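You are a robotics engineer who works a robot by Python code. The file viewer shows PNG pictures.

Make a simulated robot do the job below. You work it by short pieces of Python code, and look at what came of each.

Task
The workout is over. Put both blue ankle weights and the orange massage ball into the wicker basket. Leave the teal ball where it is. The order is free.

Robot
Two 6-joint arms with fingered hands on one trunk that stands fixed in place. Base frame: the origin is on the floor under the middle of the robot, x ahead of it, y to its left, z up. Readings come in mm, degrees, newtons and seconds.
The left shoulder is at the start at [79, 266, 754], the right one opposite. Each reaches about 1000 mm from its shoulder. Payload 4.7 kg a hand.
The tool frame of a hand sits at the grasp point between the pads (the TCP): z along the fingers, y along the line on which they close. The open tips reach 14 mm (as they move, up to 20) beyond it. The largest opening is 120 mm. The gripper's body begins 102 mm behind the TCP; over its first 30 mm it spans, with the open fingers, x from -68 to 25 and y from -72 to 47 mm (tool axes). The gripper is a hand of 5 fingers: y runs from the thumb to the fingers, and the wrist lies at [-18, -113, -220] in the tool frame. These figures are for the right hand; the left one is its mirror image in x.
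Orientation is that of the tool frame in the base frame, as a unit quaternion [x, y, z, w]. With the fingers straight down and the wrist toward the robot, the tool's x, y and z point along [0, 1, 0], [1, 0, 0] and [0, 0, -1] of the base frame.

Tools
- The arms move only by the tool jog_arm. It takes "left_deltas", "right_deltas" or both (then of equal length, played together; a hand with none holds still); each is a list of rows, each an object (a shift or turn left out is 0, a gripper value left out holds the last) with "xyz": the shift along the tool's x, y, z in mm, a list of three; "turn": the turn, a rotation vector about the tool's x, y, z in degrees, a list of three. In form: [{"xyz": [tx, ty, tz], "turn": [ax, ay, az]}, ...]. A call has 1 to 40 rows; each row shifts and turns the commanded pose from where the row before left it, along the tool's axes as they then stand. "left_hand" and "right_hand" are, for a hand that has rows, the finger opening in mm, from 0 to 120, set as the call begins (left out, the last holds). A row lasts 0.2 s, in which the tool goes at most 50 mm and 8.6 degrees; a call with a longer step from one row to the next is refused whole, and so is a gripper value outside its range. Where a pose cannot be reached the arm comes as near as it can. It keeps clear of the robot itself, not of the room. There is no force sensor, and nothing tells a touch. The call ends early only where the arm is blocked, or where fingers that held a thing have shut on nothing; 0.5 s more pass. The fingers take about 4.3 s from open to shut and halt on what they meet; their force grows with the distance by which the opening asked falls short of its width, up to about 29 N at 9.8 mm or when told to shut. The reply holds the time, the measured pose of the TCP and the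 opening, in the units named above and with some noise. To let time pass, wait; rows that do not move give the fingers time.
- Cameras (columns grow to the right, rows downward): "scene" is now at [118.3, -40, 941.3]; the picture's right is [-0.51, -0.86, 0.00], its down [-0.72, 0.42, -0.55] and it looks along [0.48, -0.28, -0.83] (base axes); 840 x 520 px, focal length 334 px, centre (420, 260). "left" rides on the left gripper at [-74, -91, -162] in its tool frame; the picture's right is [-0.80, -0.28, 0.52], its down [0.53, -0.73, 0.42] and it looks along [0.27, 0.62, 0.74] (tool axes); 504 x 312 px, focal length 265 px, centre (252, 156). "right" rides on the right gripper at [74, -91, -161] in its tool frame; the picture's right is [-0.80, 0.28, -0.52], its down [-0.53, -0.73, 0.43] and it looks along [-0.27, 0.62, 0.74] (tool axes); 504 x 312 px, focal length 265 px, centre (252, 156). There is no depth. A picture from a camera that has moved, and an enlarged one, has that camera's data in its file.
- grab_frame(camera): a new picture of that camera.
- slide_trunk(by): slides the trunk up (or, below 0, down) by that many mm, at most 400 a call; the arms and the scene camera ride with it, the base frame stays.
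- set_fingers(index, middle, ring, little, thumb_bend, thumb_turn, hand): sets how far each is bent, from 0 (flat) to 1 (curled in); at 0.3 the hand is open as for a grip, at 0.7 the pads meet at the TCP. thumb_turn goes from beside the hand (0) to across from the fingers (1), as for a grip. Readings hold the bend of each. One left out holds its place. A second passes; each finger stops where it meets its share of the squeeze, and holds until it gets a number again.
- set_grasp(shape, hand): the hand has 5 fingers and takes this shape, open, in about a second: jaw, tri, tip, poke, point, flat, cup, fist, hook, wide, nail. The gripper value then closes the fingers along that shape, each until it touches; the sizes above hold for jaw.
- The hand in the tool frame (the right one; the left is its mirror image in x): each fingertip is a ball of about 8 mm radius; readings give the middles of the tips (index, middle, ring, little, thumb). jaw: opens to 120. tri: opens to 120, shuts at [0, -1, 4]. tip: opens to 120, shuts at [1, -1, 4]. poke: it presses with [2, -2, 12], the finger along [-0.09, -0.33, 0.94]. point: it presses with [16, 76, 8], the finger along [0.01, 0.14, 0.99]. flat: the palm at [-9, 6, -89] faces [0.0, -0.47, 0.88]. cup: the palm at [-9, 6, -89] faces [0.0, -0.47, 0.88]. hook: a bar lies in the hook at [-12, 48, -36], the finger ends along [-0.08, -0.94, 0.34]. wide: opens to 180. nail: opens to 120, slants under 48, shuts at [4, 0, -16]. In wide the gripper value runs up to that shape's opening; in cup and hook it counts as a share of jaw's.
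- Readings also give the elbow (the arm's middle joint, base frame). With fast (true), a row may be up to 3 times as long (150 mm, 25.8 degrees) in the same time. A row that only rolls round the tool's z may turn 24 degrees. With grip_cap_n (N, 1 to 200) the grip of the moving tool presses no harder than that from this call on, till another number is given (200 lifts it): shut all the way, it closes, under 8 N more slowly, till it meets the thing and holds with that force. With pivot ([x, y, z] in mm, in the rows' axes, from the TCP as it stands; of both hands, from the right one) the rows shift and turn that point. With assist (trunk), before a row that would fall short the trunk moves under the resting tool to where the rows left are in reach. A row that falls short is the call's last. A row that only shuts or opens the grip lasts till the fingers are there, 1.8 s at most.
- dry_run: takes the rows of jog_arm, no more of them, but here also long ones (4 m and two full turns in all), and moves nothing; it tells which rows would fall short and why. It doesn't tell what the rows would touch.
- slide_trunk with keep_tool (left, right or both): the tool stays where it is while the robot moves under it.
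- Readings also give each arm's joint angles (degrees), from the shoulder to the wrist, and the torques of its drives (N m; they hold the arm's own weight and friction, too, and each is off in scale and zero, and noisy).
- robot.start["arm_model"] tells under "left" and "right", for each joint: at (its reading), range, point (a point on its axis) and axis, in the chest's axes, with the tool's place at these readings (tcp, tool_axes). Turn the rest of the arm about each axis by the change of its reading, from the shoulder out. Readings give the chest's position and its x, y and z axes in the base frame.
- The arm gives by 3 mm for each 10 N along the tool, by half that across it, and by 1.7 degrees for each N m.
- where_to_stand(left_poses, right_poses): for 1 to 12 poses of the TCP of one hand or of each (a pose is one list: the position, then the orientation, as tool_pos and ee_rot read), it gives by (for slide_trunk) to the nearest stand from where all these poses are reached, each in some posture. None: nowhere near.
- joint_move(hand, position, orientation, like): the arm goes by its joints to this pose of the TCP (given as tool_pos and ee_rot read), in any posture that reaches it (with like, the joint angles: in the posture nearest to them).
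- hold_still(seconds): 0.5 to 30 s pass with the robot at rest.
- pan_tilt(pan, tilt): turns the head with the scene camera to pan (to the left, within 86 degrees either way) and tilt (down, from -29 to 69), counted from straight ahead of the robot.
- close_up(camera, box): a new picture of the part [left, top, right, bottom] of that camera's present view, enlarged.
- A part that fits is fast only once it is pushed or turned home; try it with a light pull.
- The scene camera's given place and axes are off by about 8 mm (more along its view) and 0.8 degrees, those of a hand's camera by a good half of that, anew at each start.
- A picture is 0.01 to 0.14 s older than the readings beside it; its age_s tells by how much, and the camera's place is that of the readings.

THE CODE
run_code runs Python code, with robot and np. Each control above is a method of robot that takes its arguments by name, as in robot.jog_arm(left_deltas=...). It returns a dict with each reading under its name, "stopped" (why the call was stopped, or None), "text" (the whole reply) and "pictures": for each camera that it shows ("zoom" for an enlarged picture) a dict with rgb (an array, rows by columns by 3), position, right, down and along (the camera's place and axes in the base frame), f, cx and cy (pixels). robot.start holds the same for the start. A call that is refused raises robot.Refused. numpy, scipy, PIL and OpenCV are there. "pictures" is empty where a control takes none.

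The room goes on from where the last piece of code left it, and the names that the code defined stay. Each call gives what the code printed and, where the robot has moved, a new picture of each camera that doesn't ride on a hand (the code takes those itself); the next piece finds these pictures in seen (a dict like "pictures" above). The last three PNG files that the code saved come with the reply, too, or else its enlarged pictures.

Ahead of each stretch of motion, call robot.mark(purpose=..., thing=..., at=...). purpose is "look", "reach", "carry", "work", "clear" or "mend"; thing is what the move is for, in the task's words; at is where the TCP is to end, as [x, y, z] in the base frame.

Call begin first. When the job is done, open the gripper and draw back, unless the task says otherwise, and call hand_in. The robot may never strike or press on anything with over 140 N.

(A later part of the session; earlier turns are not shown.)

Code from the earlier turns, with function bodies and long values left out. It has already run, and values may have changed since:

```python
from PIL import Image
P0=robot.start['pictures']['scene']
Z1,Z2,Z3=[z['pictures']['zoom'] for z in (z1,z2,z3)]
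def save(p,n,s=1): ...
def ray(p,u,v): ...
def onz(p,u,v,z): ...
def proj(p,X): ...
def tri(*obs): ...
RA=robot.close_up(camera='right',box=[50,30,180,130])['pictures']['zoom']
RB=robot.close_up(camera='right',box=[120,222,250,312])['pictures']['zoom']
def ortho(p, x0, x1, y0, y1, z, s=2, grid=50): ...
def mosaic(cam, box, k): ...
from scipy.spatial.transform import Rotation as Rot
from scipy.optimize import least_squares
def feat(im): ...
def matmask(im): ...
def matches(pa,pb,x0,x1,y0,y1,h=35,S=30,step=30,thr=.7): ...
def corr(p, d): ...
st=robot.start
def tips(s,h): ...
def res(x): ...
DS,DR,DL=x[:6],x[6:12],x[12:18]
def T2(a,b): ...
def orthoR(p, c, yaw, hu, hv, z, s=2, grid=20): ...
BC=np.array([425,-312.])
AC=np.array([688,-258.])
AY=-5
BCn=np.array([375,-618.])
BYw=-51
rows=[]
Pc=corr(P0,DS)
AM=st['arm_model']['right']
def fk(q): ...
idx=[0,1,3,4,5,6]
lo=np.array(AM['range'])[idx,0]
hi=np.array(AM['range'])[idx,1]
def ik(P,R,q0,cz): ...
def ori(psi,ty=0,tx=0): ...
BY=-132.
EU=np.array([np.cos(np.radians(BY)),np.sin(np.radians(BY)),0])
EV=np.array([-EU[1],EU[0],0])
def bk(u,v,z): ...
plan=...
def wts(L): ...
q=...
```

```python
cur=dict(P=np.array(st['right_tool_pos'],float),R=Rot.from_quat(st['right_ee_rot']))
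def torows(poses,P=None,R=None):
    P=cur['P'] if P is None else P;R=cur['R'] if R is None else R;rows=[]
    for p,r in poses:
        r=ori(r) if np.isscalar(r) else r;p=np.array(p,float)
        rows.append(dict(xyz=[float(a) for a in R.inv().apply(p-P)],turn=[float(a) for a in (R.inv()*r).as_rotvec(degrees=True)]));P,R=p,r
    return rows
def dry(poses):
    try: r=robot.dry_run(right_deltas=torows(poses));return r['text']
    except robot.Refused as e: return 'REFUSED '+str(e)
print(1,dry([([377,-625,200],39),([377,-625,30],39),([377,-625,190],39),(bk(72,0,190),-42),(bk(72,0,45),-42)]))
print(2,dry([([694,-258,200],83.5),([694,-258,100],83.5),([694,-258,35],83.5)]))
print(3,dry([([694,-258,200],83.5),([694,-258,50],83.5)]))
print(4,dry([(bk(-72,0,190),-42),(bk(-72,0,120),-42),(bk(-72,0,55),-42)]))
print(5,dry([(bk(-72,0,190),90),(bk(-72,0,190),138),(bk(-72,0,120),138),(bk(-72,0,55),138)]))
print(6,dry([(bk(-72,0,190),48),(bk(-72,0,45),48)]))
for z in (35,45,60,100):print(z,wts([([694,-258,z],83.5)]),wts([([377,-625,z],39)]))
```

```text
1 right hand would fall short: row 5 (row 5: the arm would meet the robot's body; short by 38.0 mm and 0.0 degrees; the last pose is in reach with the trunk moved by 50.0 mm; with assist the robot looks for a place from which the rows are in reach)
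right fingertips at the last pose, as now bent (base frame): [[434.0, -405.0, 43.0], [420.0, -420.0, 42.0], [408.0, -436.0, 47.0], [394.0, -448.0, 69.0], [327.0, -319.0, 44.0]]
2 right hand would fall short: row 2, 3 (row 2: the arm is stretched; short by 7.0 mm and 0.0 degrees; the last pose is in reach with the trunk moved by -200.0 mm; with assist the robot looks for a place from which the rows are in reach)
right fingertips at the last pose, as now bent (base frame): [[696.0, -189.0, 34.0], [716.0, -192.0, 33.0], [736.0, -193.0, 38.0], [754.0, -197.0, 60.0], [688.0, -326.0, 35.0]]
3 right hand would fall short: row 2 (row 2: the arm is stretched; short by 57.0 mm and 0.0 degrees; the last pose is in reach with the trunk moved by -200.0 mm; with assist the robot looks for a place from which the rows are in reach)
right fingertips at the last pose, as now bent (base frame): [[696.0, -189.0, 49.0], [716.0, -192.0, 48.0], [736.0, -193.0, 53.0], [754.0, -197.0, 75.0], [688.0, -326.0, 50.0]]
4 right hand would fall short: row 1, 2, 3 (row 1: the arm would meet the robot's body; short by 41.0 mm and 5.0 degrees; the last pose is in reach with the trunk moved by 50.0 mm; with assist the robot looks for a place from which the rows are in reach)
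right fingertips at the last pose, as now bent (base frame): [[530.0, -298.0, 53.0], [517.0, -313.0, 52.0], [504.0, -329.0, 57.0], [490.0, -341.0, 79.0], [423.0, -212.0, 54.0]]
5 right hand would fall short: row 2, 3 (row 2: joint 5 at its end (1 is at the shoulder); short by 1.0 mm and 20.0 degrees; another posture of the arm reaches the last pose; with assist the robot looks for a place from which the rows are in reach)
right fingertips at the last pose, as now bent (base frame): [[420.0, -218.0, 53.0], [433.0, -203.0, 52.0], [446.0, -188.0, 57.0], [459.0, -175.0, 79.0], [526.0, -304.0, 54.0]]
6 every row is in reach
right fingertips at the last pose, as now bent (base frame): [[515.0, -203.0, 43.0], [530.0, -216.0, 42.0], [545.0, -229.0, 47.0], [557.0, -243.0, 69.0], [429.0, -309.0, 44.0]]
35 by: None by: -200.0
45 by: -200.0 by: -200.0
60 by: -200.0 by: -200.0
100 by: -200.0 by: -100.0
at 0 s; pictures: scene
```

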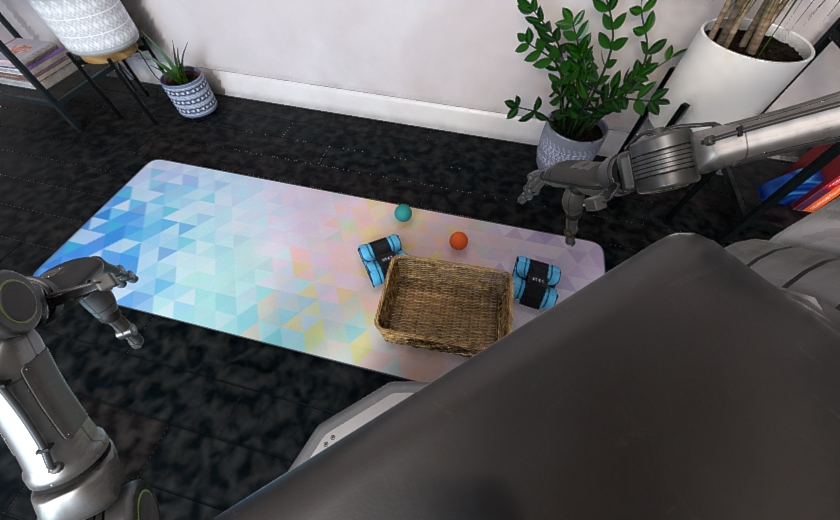

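```python
from scipy.spatial.transform import Slerp
from scipy.ndimage import gaussian_filter1d
cur=dict(P=np.array([372.1,-505.9,412.8]),R=ori(0))
def path(wps,v=42,w=7.5,blend=18,acc=14):
    Ps=[cur['P']]+[np.array(p,float) for p,_ in wps];Rs=[cur['R']]+[ori(r) if np.isscalar(r) else r for _,r in wps]
    L=[max(np.linalg.norm(Ps[i+1]-Ps[i]),np.degrees((Rs[i].inv()*Rs[i+1]).magnitude())*v/w,1e-3) for i in range(len(wps))]
    s=np.r_[0,np.cumsum(L)];n=max(int(s[-1]),10);ss=np.linspace(0,s[-1],n)
    PP=np.stack([np.interp(ss,s,[p[k] for p in Ps]) for k in range(3)],1)
    Q=Slerp(s,Rot.concatenate(Rs))(ss).as_quat()
    for i in range(1,n):
        if Q[i]@Q[i-1]<0:Q[i]*=-1
    X=np.hstack([PP,Q])
    if len(wps)>1 and blend:
        X=gaussian_filter1d(np.vstack([2*X[0]-X[:0:-1],X,2*X[-1]-X[-2::-1]]),blend,axis=0)[n-1:2*n-1]
    N=1
    while True:
        sp=np.array([min(v,acc*(i+.7),acc*(N-i-.3)) for i in range(N)])
        if sp.sum()>=s[-1]:break
        N+=1
    t=np.cumsum(sp)/sp.sum()*s[-1]
    Y=np.stack([np.interp(t,ss,X[:,k]) for k in range(7)],1)
    return [(y[:3],Rot.from_quat(y[3:])) for y in Y]
def rep(r):
    global last
    last=r
    print('t',r['time'],'stopped',r['stopped'],'pos',r['right_tool_pos'],'err',np.array(r['right_tool_pos'])-cur['P'],'rot err',(cur['R'].inv()*Rot.from_quat(r['right_ee_rot'])).as_rotvec(degrees=True),'open',r['right_opening'])
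    print('  tips',r['right_fingertips'],'bend',r['right_bend']);print('  q',r['right_joint angles'],'tq',r['right_joint torques'],'chest',r['chest position'])
def go(wps,hand=None,check=True,extra={},**k):
    ps=path(wps,**k);rows=torows(ps)
    if check:
        t=robot.dry_run(right_deltas=rows)['text']
        if not t.startswith('every row'): print('NOT MOVED',t);return None
    kw=dict(extra)
    if hand is not None: kw['right_hand']=hand
    r=robot.jog_arm(right_deltas=rows,**kw);cur['P'],cur['R']=ps[-1];rep(r)
    if r['stopped']: print(r['text'])
    return r
def grip(o,n=1,**kw):
    r=robot.jog_arm(right_deltas=[dict(xyz=[0,0,0])]*n,right_hand=o,**kw);rep(r);return r
def dirv(a): return np.array([np.cos(np.radians(a)),np.sin(np.radians(a)),0])
GB=np.array([375,-618,0.])+12*dirv(-51)-2.5*dirv(39);print(GB)
robot.mark(purpose='reach',thing='blue ankle weight',at=[float(GB[0]),float(GB[1]),35])
rep(robot.set_grasp(shape='wide',hand='right'))
r=go([(GB+[0,0,220],39.3),(GB+[0,0,130],39.3)],hand=170)
H1=corr(robot.grab_frame(camera='right')['pictures']['right'],DR);save(H1,'h.png',2)
q=robot.close_up(camera='scene',box=[470,190,640,330])['pictures']['zoom'];save(q,'q.png',1)
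```

```text
[ 380.6 -628.9    0. ]
t 0.9 stopped None pos [372.2, -505.4, 413.1] err [0.1 0.5 0.3] rot err [0.1 0.1 0. ] open 177.4
  tips [[7.0, 96.5, -17.9], [-13.3, 98.1, -16.8], [-32.8, 94.7, -19.3], [-53.0, 88.3, -40.8], [0.1, -99.1, -18.0]] bend [0.14, 0.16, 0.15, 0.03, 0.0, 1.0]
  q [-38.9, 101.2, 0.0, 136.9, 23.6, -36.6, 78.3] tq [5.68, 15.56, 0.99, 2.03, -0.74, 0.2, -0.03] chest [2.0, -2.2, 752.1]
t 4.6 stopped None pos [380.9, -629.9, 132.2] err [ 0.3 -1.   2.2] rot err [-0.1  0.   0.1] open 170.9
  tips [[7.0, 92.6, -13.9], [-12.6, 94.4, -13.0], [-33.4, 93.7, -18.1], [-54.8, 89.8, -41.9], [0.5, -93.7, -14.7]] bend [0.17, 0.18, 0.16, 0.03, 0.0, 1.0]
  q [-11.5, 51.5, 0.0, 73.5, 94.2, -53.4, -75.8] tq [5.31, 23.25, 1.2, 6.04, 1.18, 0.23, 0.09] chest [2.0, -2.2, 752.1]
at 5 s; pictures: scene, h.png, q.png
```

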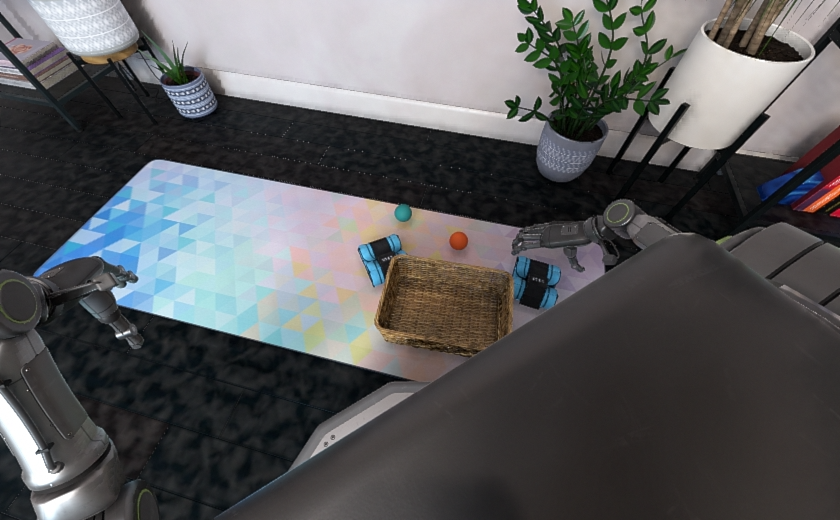

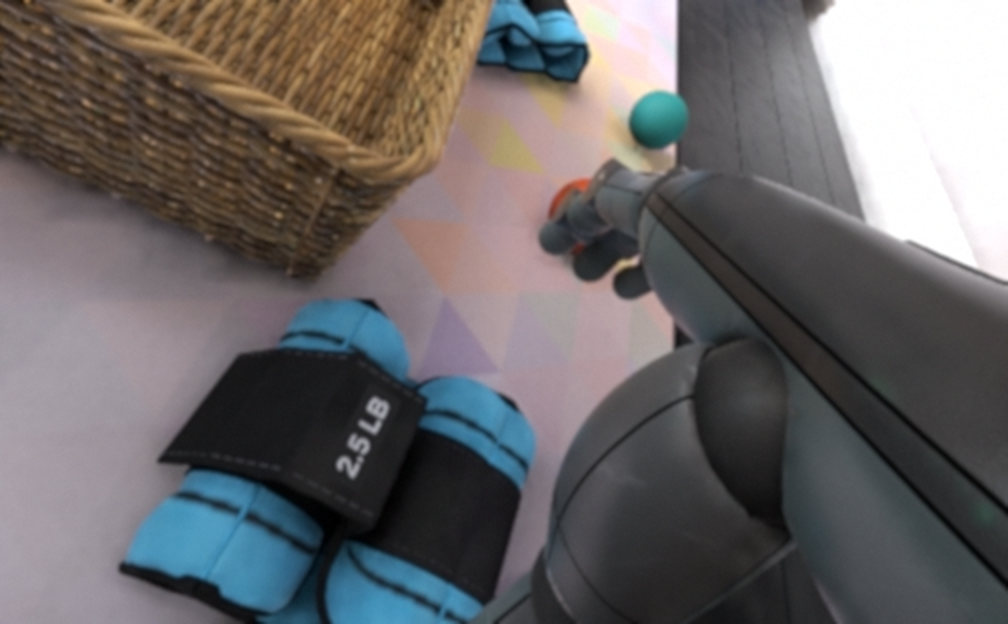

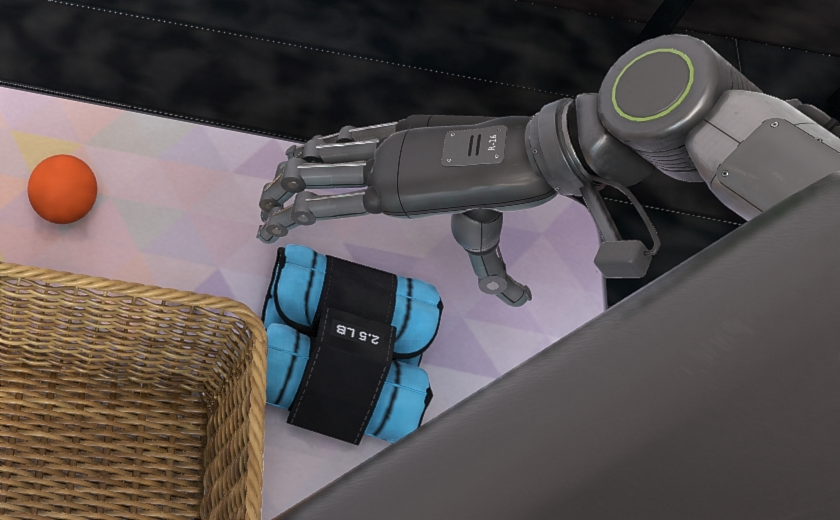

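```python
Q1=corr(q,DS);Z3c=corr(Z3,DS);RBc=corr(RB,DR)
def tool(X): return Rot.from_quat(last['right_ee_rot']).inv().apply(np.array(X)-last['right_tool_pos'])
def ontool(p,u,v,x):
    o,d=ray(p,u,v);o=tool(o);d=Rot.from_quat(last['right_ee_rot']).inv().apply(d);return o+d*(x-o[0])/d[0]
for n,obs in [('flapL',[(Z3c,385,211),(RBc,291,197),(H1,427/2,399/2)]),('flapR',[(Z3c,509,247),(H1,373/2,530/2)]),('strap near R',[(Z3c,443,454),(H1,159/2,461/2)]),('piping near R',[(Z3c,572,368),(H1,198/2,590/2)])]:
    X,e=tri(*obs);print(n,X,e,tool(X))
for i in (0,4): print(proj(Q1,tips(last,'right')[i]))
print('thumb tip',ontool(Q1,520,296,0),'IP',ontool(Q1,493,285,12),'MP',ontool(Q1,480,240,3))
print('index tip',ontool(Q1,264,235,7),'PIP',ontool(Q1,300,207,7),'MCP',ontool(Q1,375,200,7))
q=robot.close_up(camera='scene',box=[500,215,600,280])['pictures']['zoom'];save(q,'q.png',2);Q2=corr(q,DS)
q=robot.close_up(camera='right',box=[50,140,290,312])['pictures']['zoom'];save(q,'q2.png',2)
q=robot.close_up(camera='right',box=[225,0,305,50])['pictures']['zoom'];save(q,'q3.png',2);Q3=corr(q,DR)
```

```text
flapL [ 396.6 -605.3   73.9] [1.3, 1.7, 2.0] [ 9.1 27.6 58.4]
flapR [ 353.  -646.2   69.1] [1.1, 1.1] [  5.  -32.   63.1]
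strap near R [ 299.8 -580.    11.2] [1.0, 1.0] [ 89.8 -31.6 121.1]
piping near R [ 293.8 -636.1   53.9] [1.1, 1.1] [ 50.2 -71.6  78.2]
[268.3 231.2]
[512.  293.2]
thumb tip [   0.  -100.1  -13.6] IP [ 12.  -73.7 -32.7] MP [  3.  -49.8 -68.1]
index tip [ 7.  94.4 -7.7] PIP [  7.   78.  -53.4] MCP [  7.   31.3 -84.5]
at 5 s; pictures: q.png, q2.png, q3.png
```

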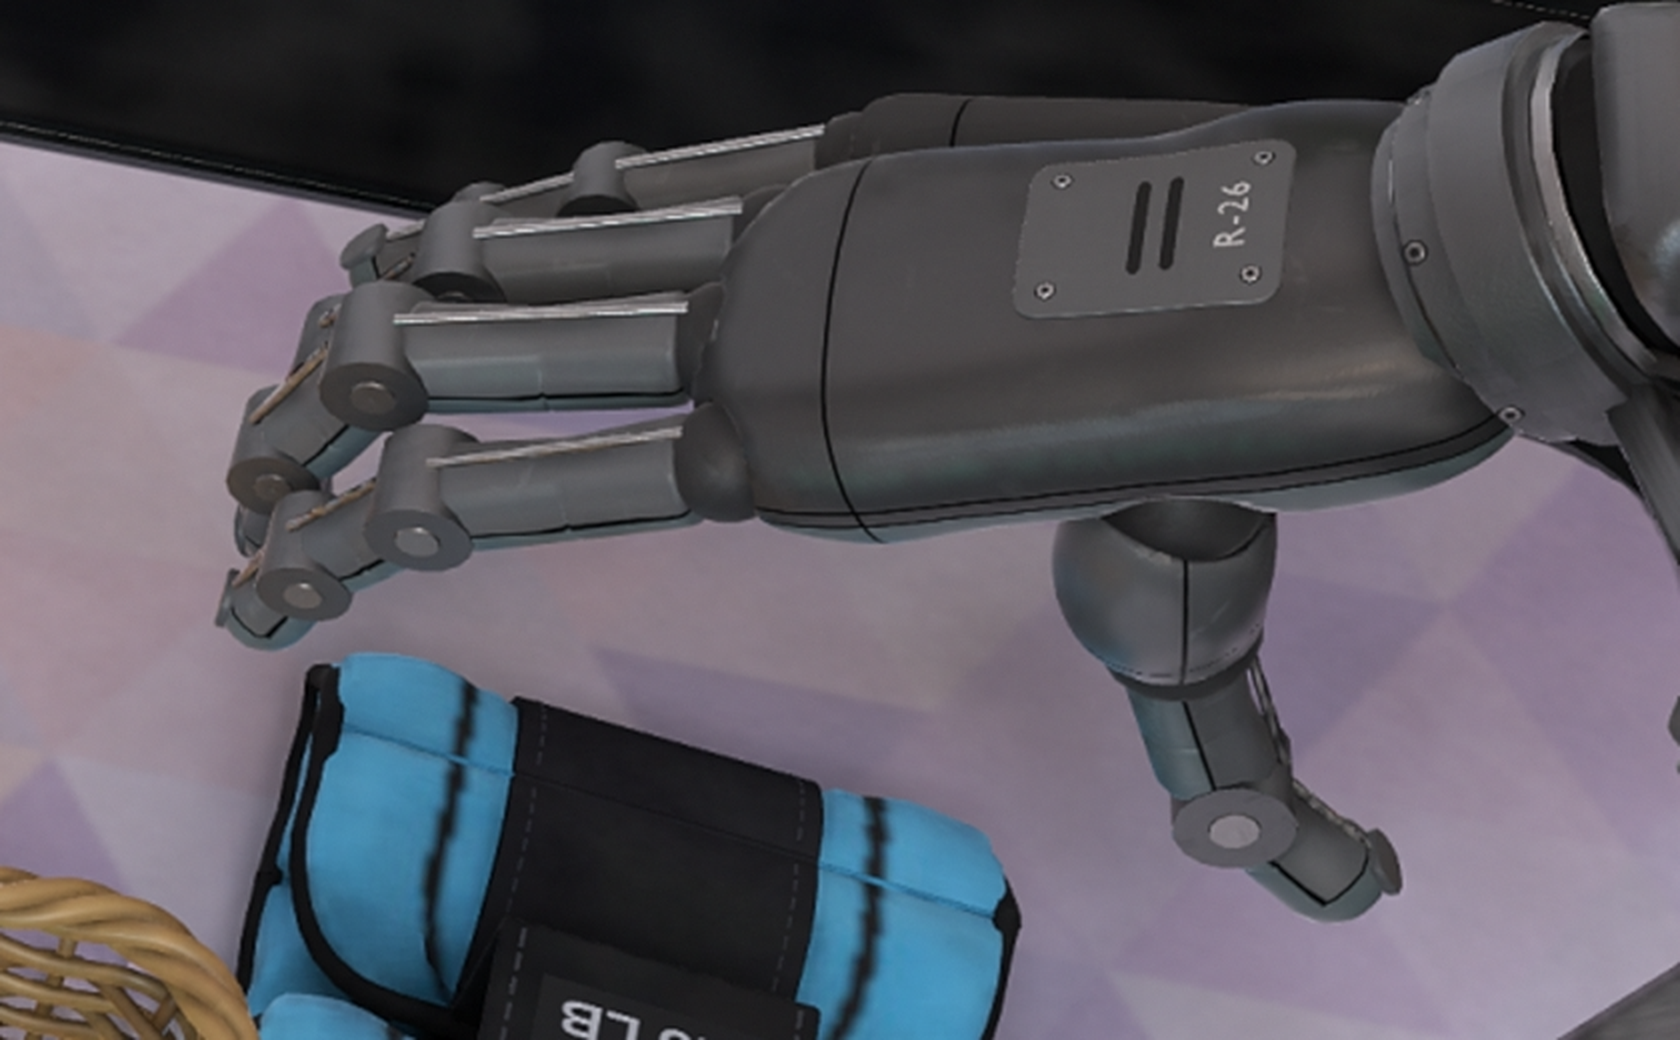

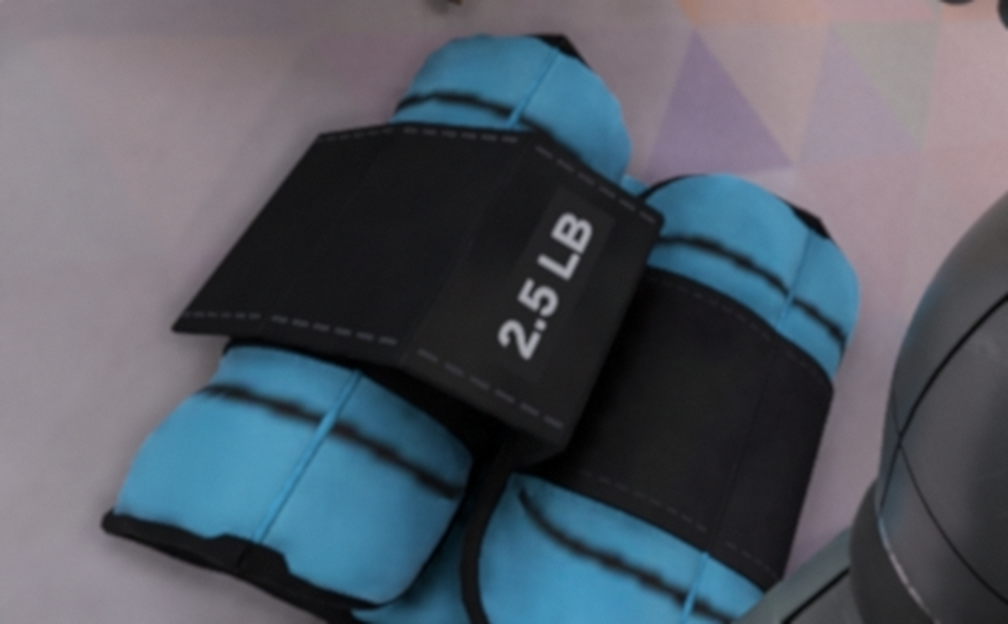

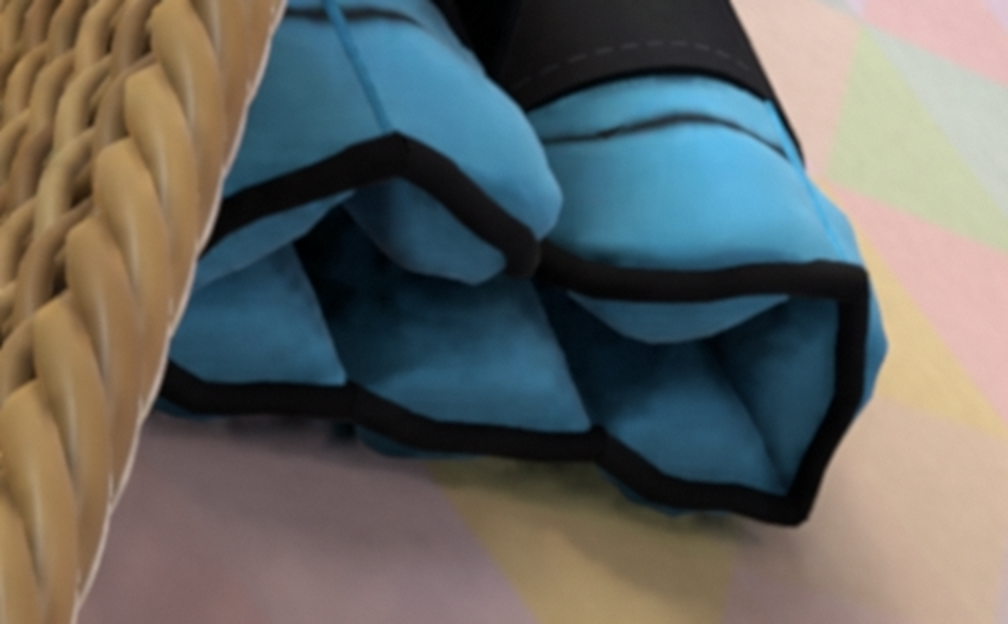

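```python
eA=dirv(-6.5);nA=dirv(83.5);cA=np.array([688,-258,0.])
def onA(p,u,v,w):
    o,d=ray(p,u,v);t=(w-(o-cA)@nA)/(d@nA);X=o+t*d-cA;return np.array([X@eA,X[2]])
for n,(u,v) in dict(peak=(397,155),nearend=(525,255),farstart=(660,285),farcorner=(852,280),farmid=(848,395),farbot=(797,510),b1=(670,488),b2=(597,443),b3=(350,400),b4=(170,385)).items():
    print(n,onA(Q3,u/2,v/2,-67))
print('top of far pillow at strap',onA(Q3,650/2,75/2,-30))
print(tri((Q3,852/2,280/2),(corr(RA,DR),752/2,348/2),(corr(Z2,DS),468,101)))
```

```text
peak [-31.4  51.9]
nearend [ 1.7 41.9]
farstart [30.1 43. ]
farcorner [66.  52.7]
farmid [84.7 32.3]
farbot [94.9  7.7]
b1 [63.7  6.6]
b2 [41.5 12.2]
b3 [-10.9  10. ]
b4 [-43.7   5.8]
top of far pillow at strap [40.  51.9]
(array([ 741.8, -332.4,   53.5]), [2.1, 1.9, 0.4])
at 5 s; pictures: none, as the robot has not moved
```

```python
GB2=GB-1.5*dirv(39.3)+2*dirv(129.3)
r=go([(GB2+[0,0,30],39.3)],v=30,acc=12)
if r and not r['stopped']:
    grip(0)
H=corr(robot.grab_frame(camera='right')['pictures']['right'],DR);save(H,'h.png',2)
q=robot.close_up(camera='scene',box=[490,235,600,320])['pictures']['zoom'];save(q,'q.png',1)
```

```text
t 6.2 stopped None pos [377.9, -629.1, 31.4] err [-0.3 -0.8  1.4] rot err [-0.1  0.   0.1] open 170.9
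  tips [[7.0, 92.6, -13.9], [-12.6, 94.4, -13.0], [-33.4, 93.7, -18.1], [-54.8, 89.8, -41.9], [0.5, -93.7, -14.7]] bend [0.17, 0.18, 0.16, 0.03, 0.0, 1.0]
  q [-3.1, 42.4, 0.0, 51.1, 95.4, -54.2, -94.5] tq [7.51, 21.8, 1.28, 5.87, 1.03, -0.13, -0.03] chest [2.1, -2.2, 752.1]
t 11.8 stopped None pos [380.3, -627.4, 37.3] err [2.1 0.9 7.3] rot err [-0.8 -0.1 -0.1] open 123.3
  tips [[8.2, 59.2, 4.1], [-13.6, 75.4, 0.4], [-33.5, 77.4, -4.9], [-50.9, 59.6, -17.8], [1.0, -68.6, 1.3]] bend [0.37, 0.27, 0.26, 0.36, 0.37, 0.97]
  q [-3.3, 42.7, 0.0, 51.4, 96.5, -54.4, -95.1] tq [4.25, 20.39, 1.07, 2.53, -0.17, 0.38, -0.06] chest [1.4, -0.3, 752.7]
at 12 s; pictures: scene, h.png, q.png
```

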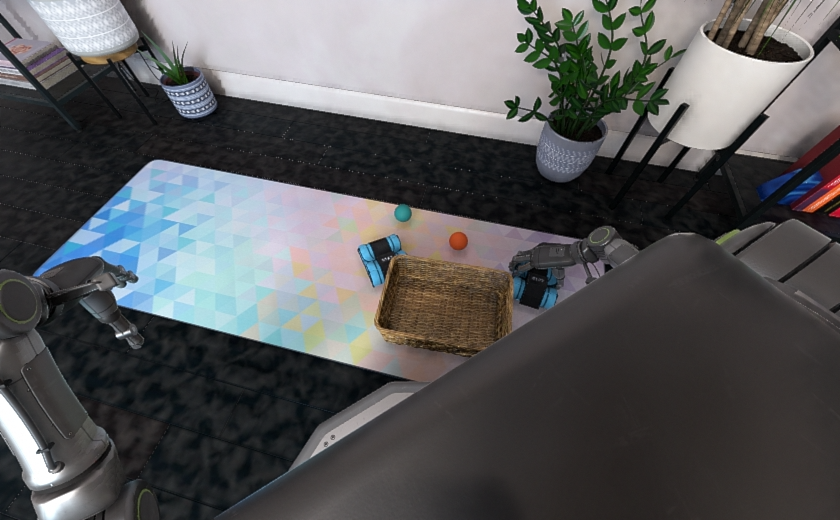

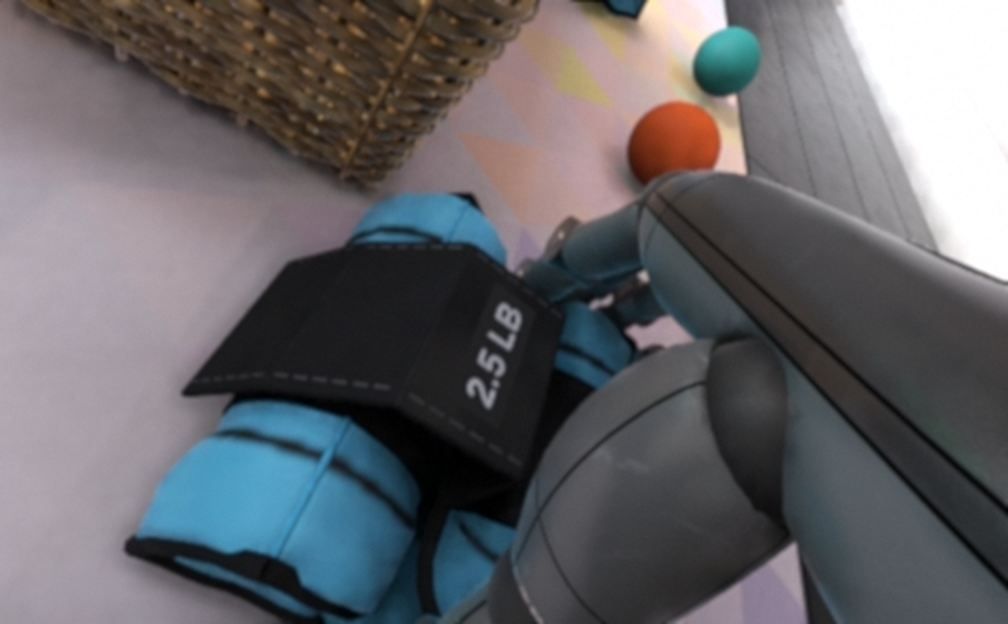

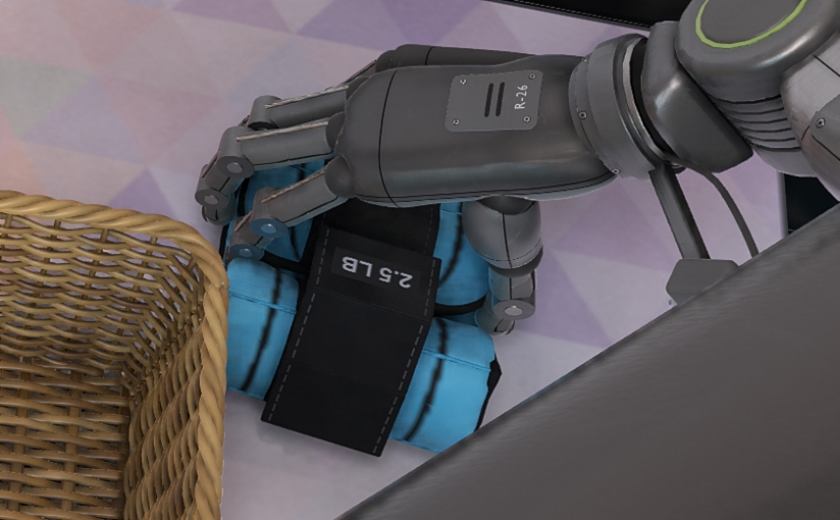

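```python
robot.mark(purpose='carry',thing='blue ankle weight',at=[float(a) for a in bk(72,0,48)])
def look(box=None):
    global H,Q
    H=corr(robot.grab_frame(camera='right')['pictures']['right'],DR);save(H,'h.png',2)
    if box is None:
        s=corr(robot.grab_frame(camera='scene')['pictures']['scene'],DS);u,v=proj(s,last['right_tool_pos']);u=int(u);v=int(v);box=[u-84,v-52,u+84,v+52]
    Q=corr(robot.close_up(camera='scene',box=box)['pictures']['zoom'],DS);save(Q,'q.png',1)
r=go([(GB2+5*EU+[0,0,62],39.3)],v=10,acc=5)
look([490,235,600,320])
```

```text
t 13.5 stopped None pos [376.7, -631.5, 63.6] err [1.9 0.5 1.6] rot err [0.1 0.3 0.2] open 109.1
  tips [[9.4, 48.9, 4.9], [-14.1, 78.9, -0.7], [-35.6, 79.7, -4.2], [-50.2, 58.9, -17.6], [2.2, -64.6, 2.5]] bend [0.43, 0.25, 0.24, 0.37, 0.4, 0.97]
  q [-6.5, 45.4, 0.0, 59.3, 94.8, -54.4, -87.8] tq [7.52, 24.6, 0.88, 6.98, 1.39, -0.07, 0.0] chest [3.4, -1.9, 751.8]
at 14 s; pictures: scene, h.png, q.png
```

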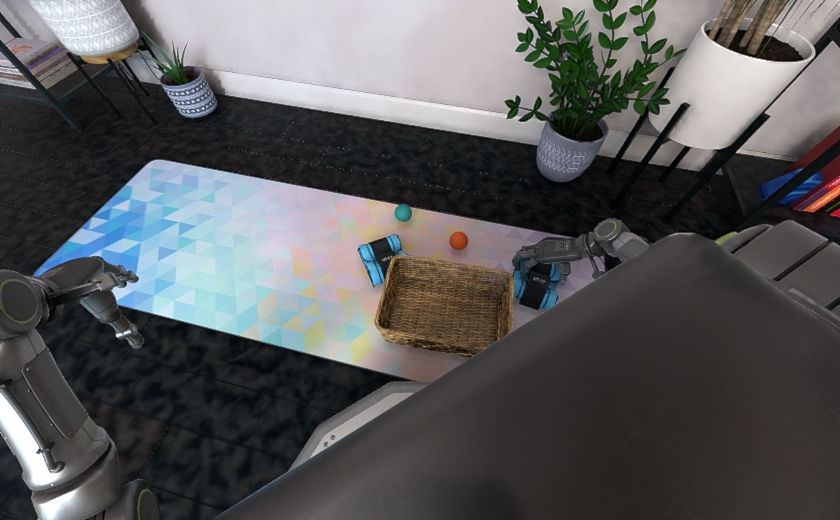

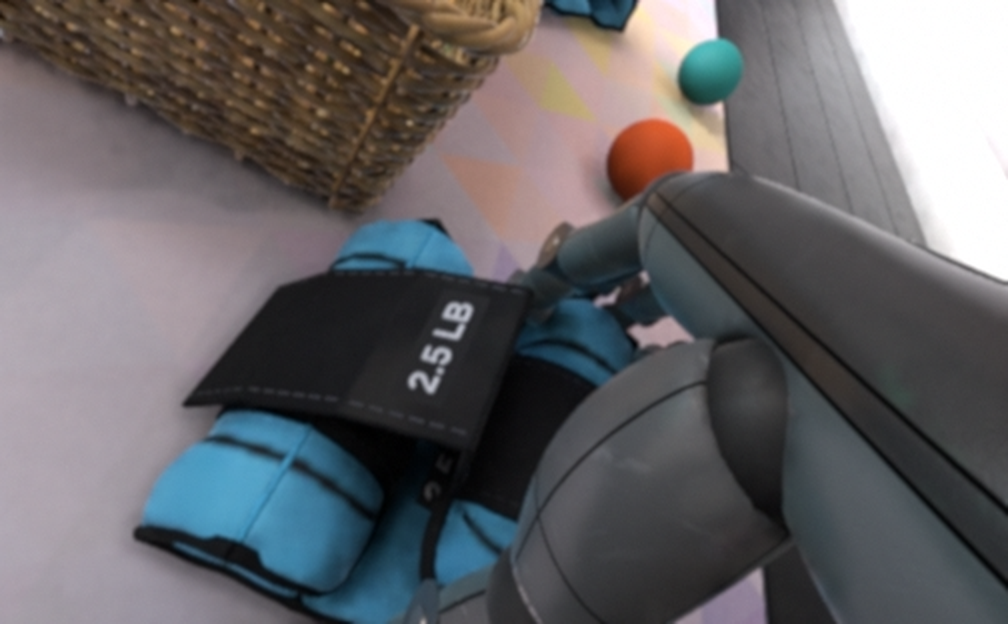

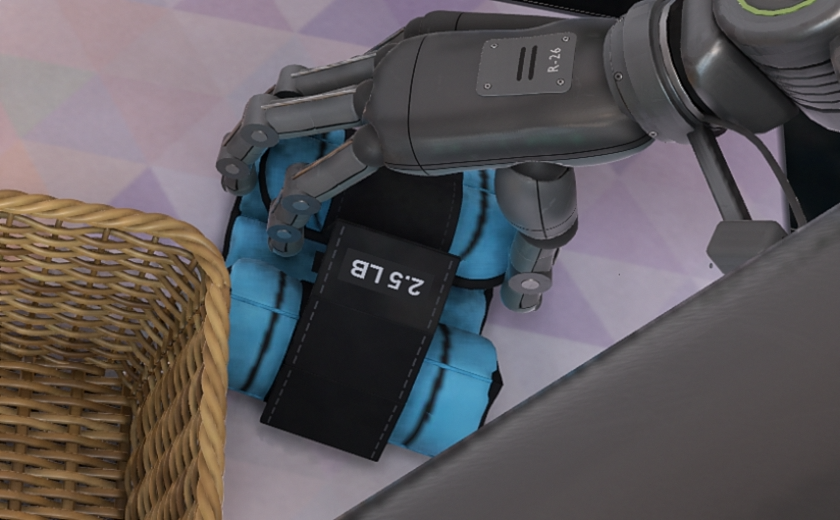

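```python
r=go([(GB2+8*EU+[0,0,125],39.3)],v=14,acc=6)
look([490,220,620,320])
```

```text
t 15.4 stopped None pos [373.3, -632.6, 126.4] err [0.5 1.6 1.4] rot err [-0.4  0.6  0.4] open 109.1
  tips [[9.4, 48.9, 4.9], [-14.7, 79.0, -1.2], [-32.8, 80.5, -4.5], [-50.9, 66.7, -23.3], [1.4, -65.0, 2.9]] bend [0.42, 0.25, 0.24, 0.3, 0.4, 0.97]
  q [-12.0, 51.4, 0.0, 72.2, 96.1, -53.4, -77.8] tq [6.02, 28.29, 0.78, 6.05, 0.89, 0.41, -0.25] chest [3.4, -2.1, 751.8]
at 16 s; pictures: scene, h.png, q.png
```

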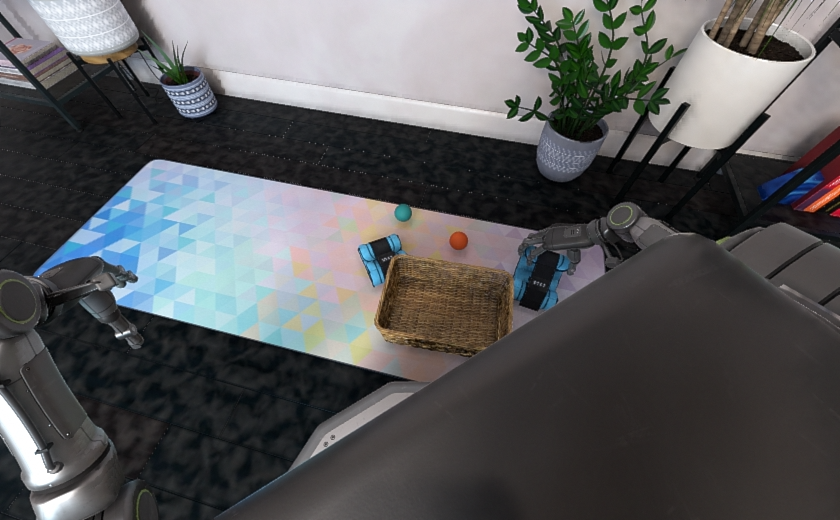

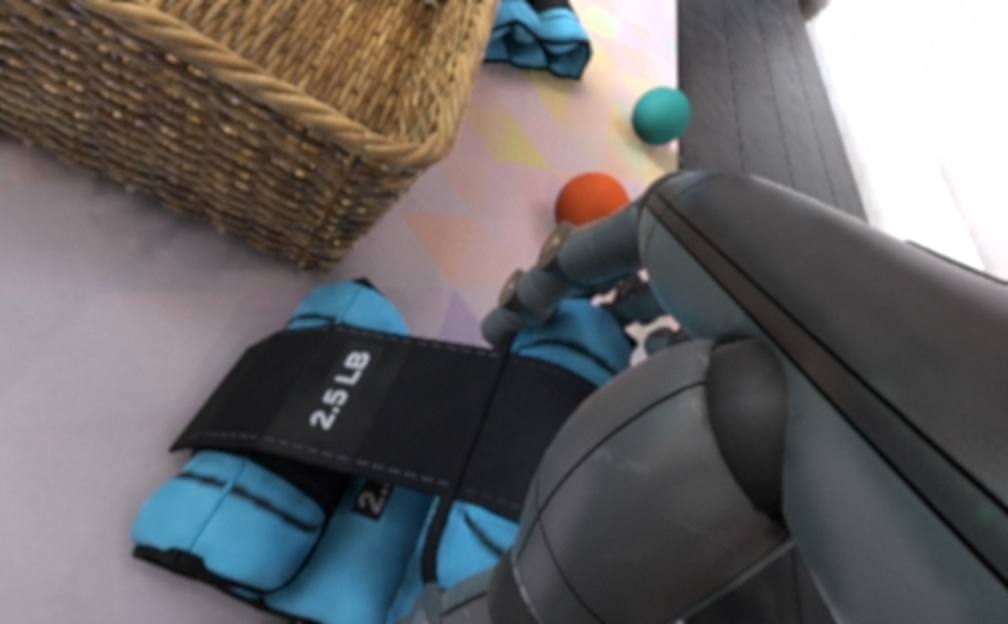

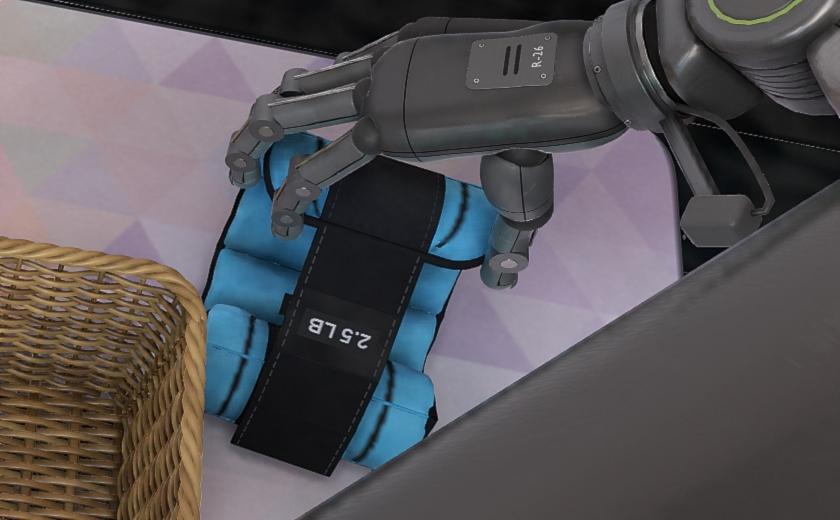

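```python
r=go([(GB2+10*EU+[0,0,235],39.3)],v=18,acc=6)
look([485,195,645,325])
```

```text
t 16.9 stopped stopped in row 6 (right hand): the held thing left the tool; the commanded pose is now the measured one pos [373.2, -635.6, 192.5] err [  1.7   0.1 -42.5] rot err [ 0.1 -0.2  0.1] open 38.9
  tips [[6.0, 12.9, 2.9], [-12.7, 39.9, 3.7], [-33.5, 59.6, 0.5], [-51.6, 67.1, -21.6], [0.7, -12.6, -0.2]] bend [0.7, 0.49, 0.36, 0.3, 0.63, 1.0]
  q [-16.4, 59.0, 0.0, 82.8, 98.1, -51.4, -69.2] tq [4.31, 24.31, 1.46, 5.21, 0.97, 0.2, 0.01] chest [3.0, -1.7, 751.9]
time: 16.9
left_tool_pos: [593.9, 264.3, 405.0]
left_ee_rot: [0.708, 0.707, -0.001, -0.001]
left_opening: 119.6
left_shape: jaw
left_bend: [0.3, 0.3, 0.3, 0.3, 0.3, 0.97]
left_fingertips: [[-7.4, 67.7, 3.8], [13.1, 67.5, 5.0], [33.1, 68.9, 0.4], [51.5, 66.9, -21.9], [-0.2, -69.0, 3.4]]
left_joint angles: [22.6, 12.5, 0.0, 124.0, 9.6, -108.2, 12.3]
left_joint torques: [19.29, 4.13, -0.27, 6.28, -0.15, 1.5, 0.04]
left_elbow: [270.3, 344.9, 381.9]
right_tool_pos: [373.2, -635.6, 192.5]
right_ee_rot: [0.429, 0.903, -0.001, 0.001]
right_opening: 38.9
right_shape: wide
right_bend: [0.7, 0.49, 0.36, 0.3, 0.63, 1.0]
right_fingertips: [[6.0, 12.9, 2.9], [-12.7, 39.9, 3.7], [-33.5, 59.6, 0.5], [-51.6, 67.1, -21.6], [0.7, -12.6, -0.2]]
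right_joint angles: [-16.4, 59.0, 0.0, 82.8, 98.1, -51.4, -69.2]
right_joint torques: [4.31, 24.31, 1.46, 5.21, 0.97, 0.2, 0.01]
right_elbow: [4.1, -631.4, 537.7]
right joints allow a turn about the tool's z of: [160.0, -100.0]
trunk travel left (down, up): [-229.0, 711.0]
chest position: [3.0, -1.7, 751.9]
chest axes: [[1.0, 0.0, -0.0024], [0.0, 1.0, 0.0015], [0.0024, -0.0015, 1.0]]
head pan, tilt: [-30.4, 56.4]
stopped in row 6 (right hand): the held thing left the tool; the commanded pose is now the measured one
at 18 s; pictures: scene, h.png, q.png
```

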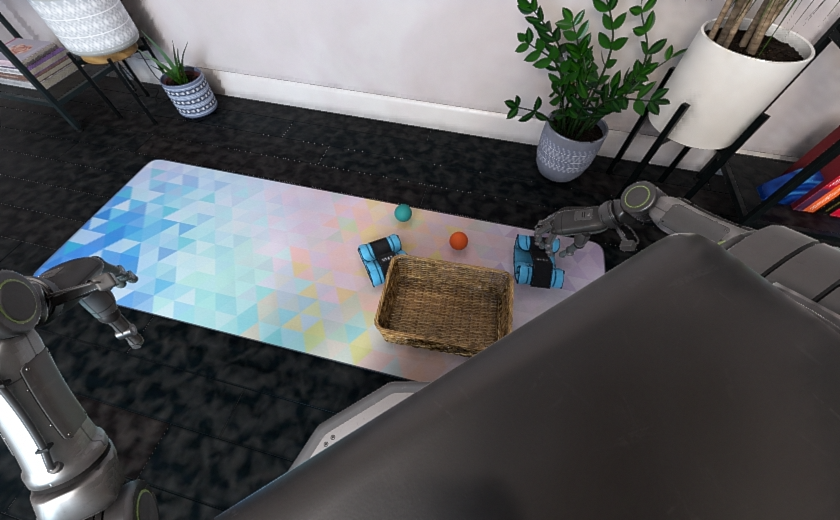

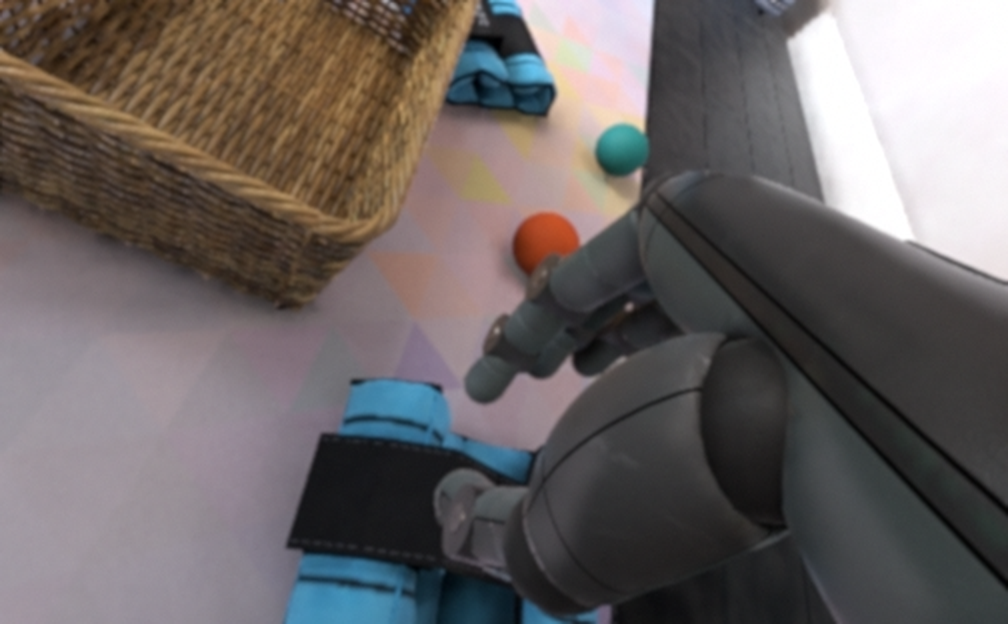

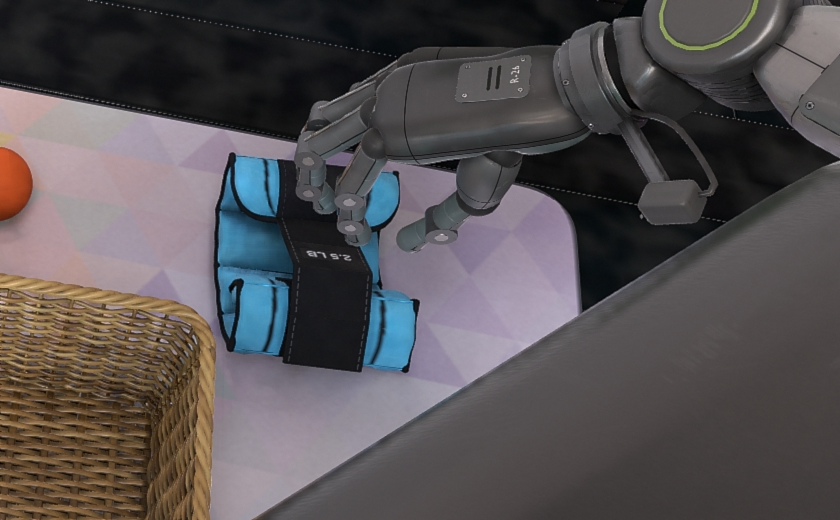

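```python
def sync(r):
    cur['P']=np.array(r['right_tool_pos'],float);cur['R']=Rot.from_quat(r['right_ee_rot'])
sync(last)
def cu(cam,box,n=None,s=1):
    r=robot.close_up(camera=cam,box=[int(b) for b in box]);p=corr(r['pictures']['zoom'],DS if cam=='scene' else DR)
    if n:
        g=dict(rgb=np.clip((np.asarray(p['rgb'])/255.)**.7*255,0,255));save(g,n,s)
    return p
S4=cu('scene',[490,228,595,293],'a.png',2)
R4=cu('right',[120,175,340,312],'b.png',3)
R5=cu('right',[205,0,300,60],'c.png',2)
rep(robot.grab_frame(camera='right'))
```

```text
Traceback (most recent call last):
  File "code21", line 13, in <module>
    rep(robot.grab_frame(camera='right'))
    ~~~^^^^^^^^^^^^^^^^^^^^^^^^^^^^^^^^^^
  File "code14", line 27, in rep
    print('t',r['time'],'stopped',r['stopped'],'pos',r['right_tool_pos'],'err',np.array(r['right_tool_pos'])-cur['P'],'rot err',(cur['R'].inv()*Rot.from_quat(r['right_ee_rot'])).as_rotvec(degrees=True),'open',r['right_opening'])
              ~^^^^^^^^
KeyError: 'time'
at 19 s; pictures: a.png, b.png, c.png
```

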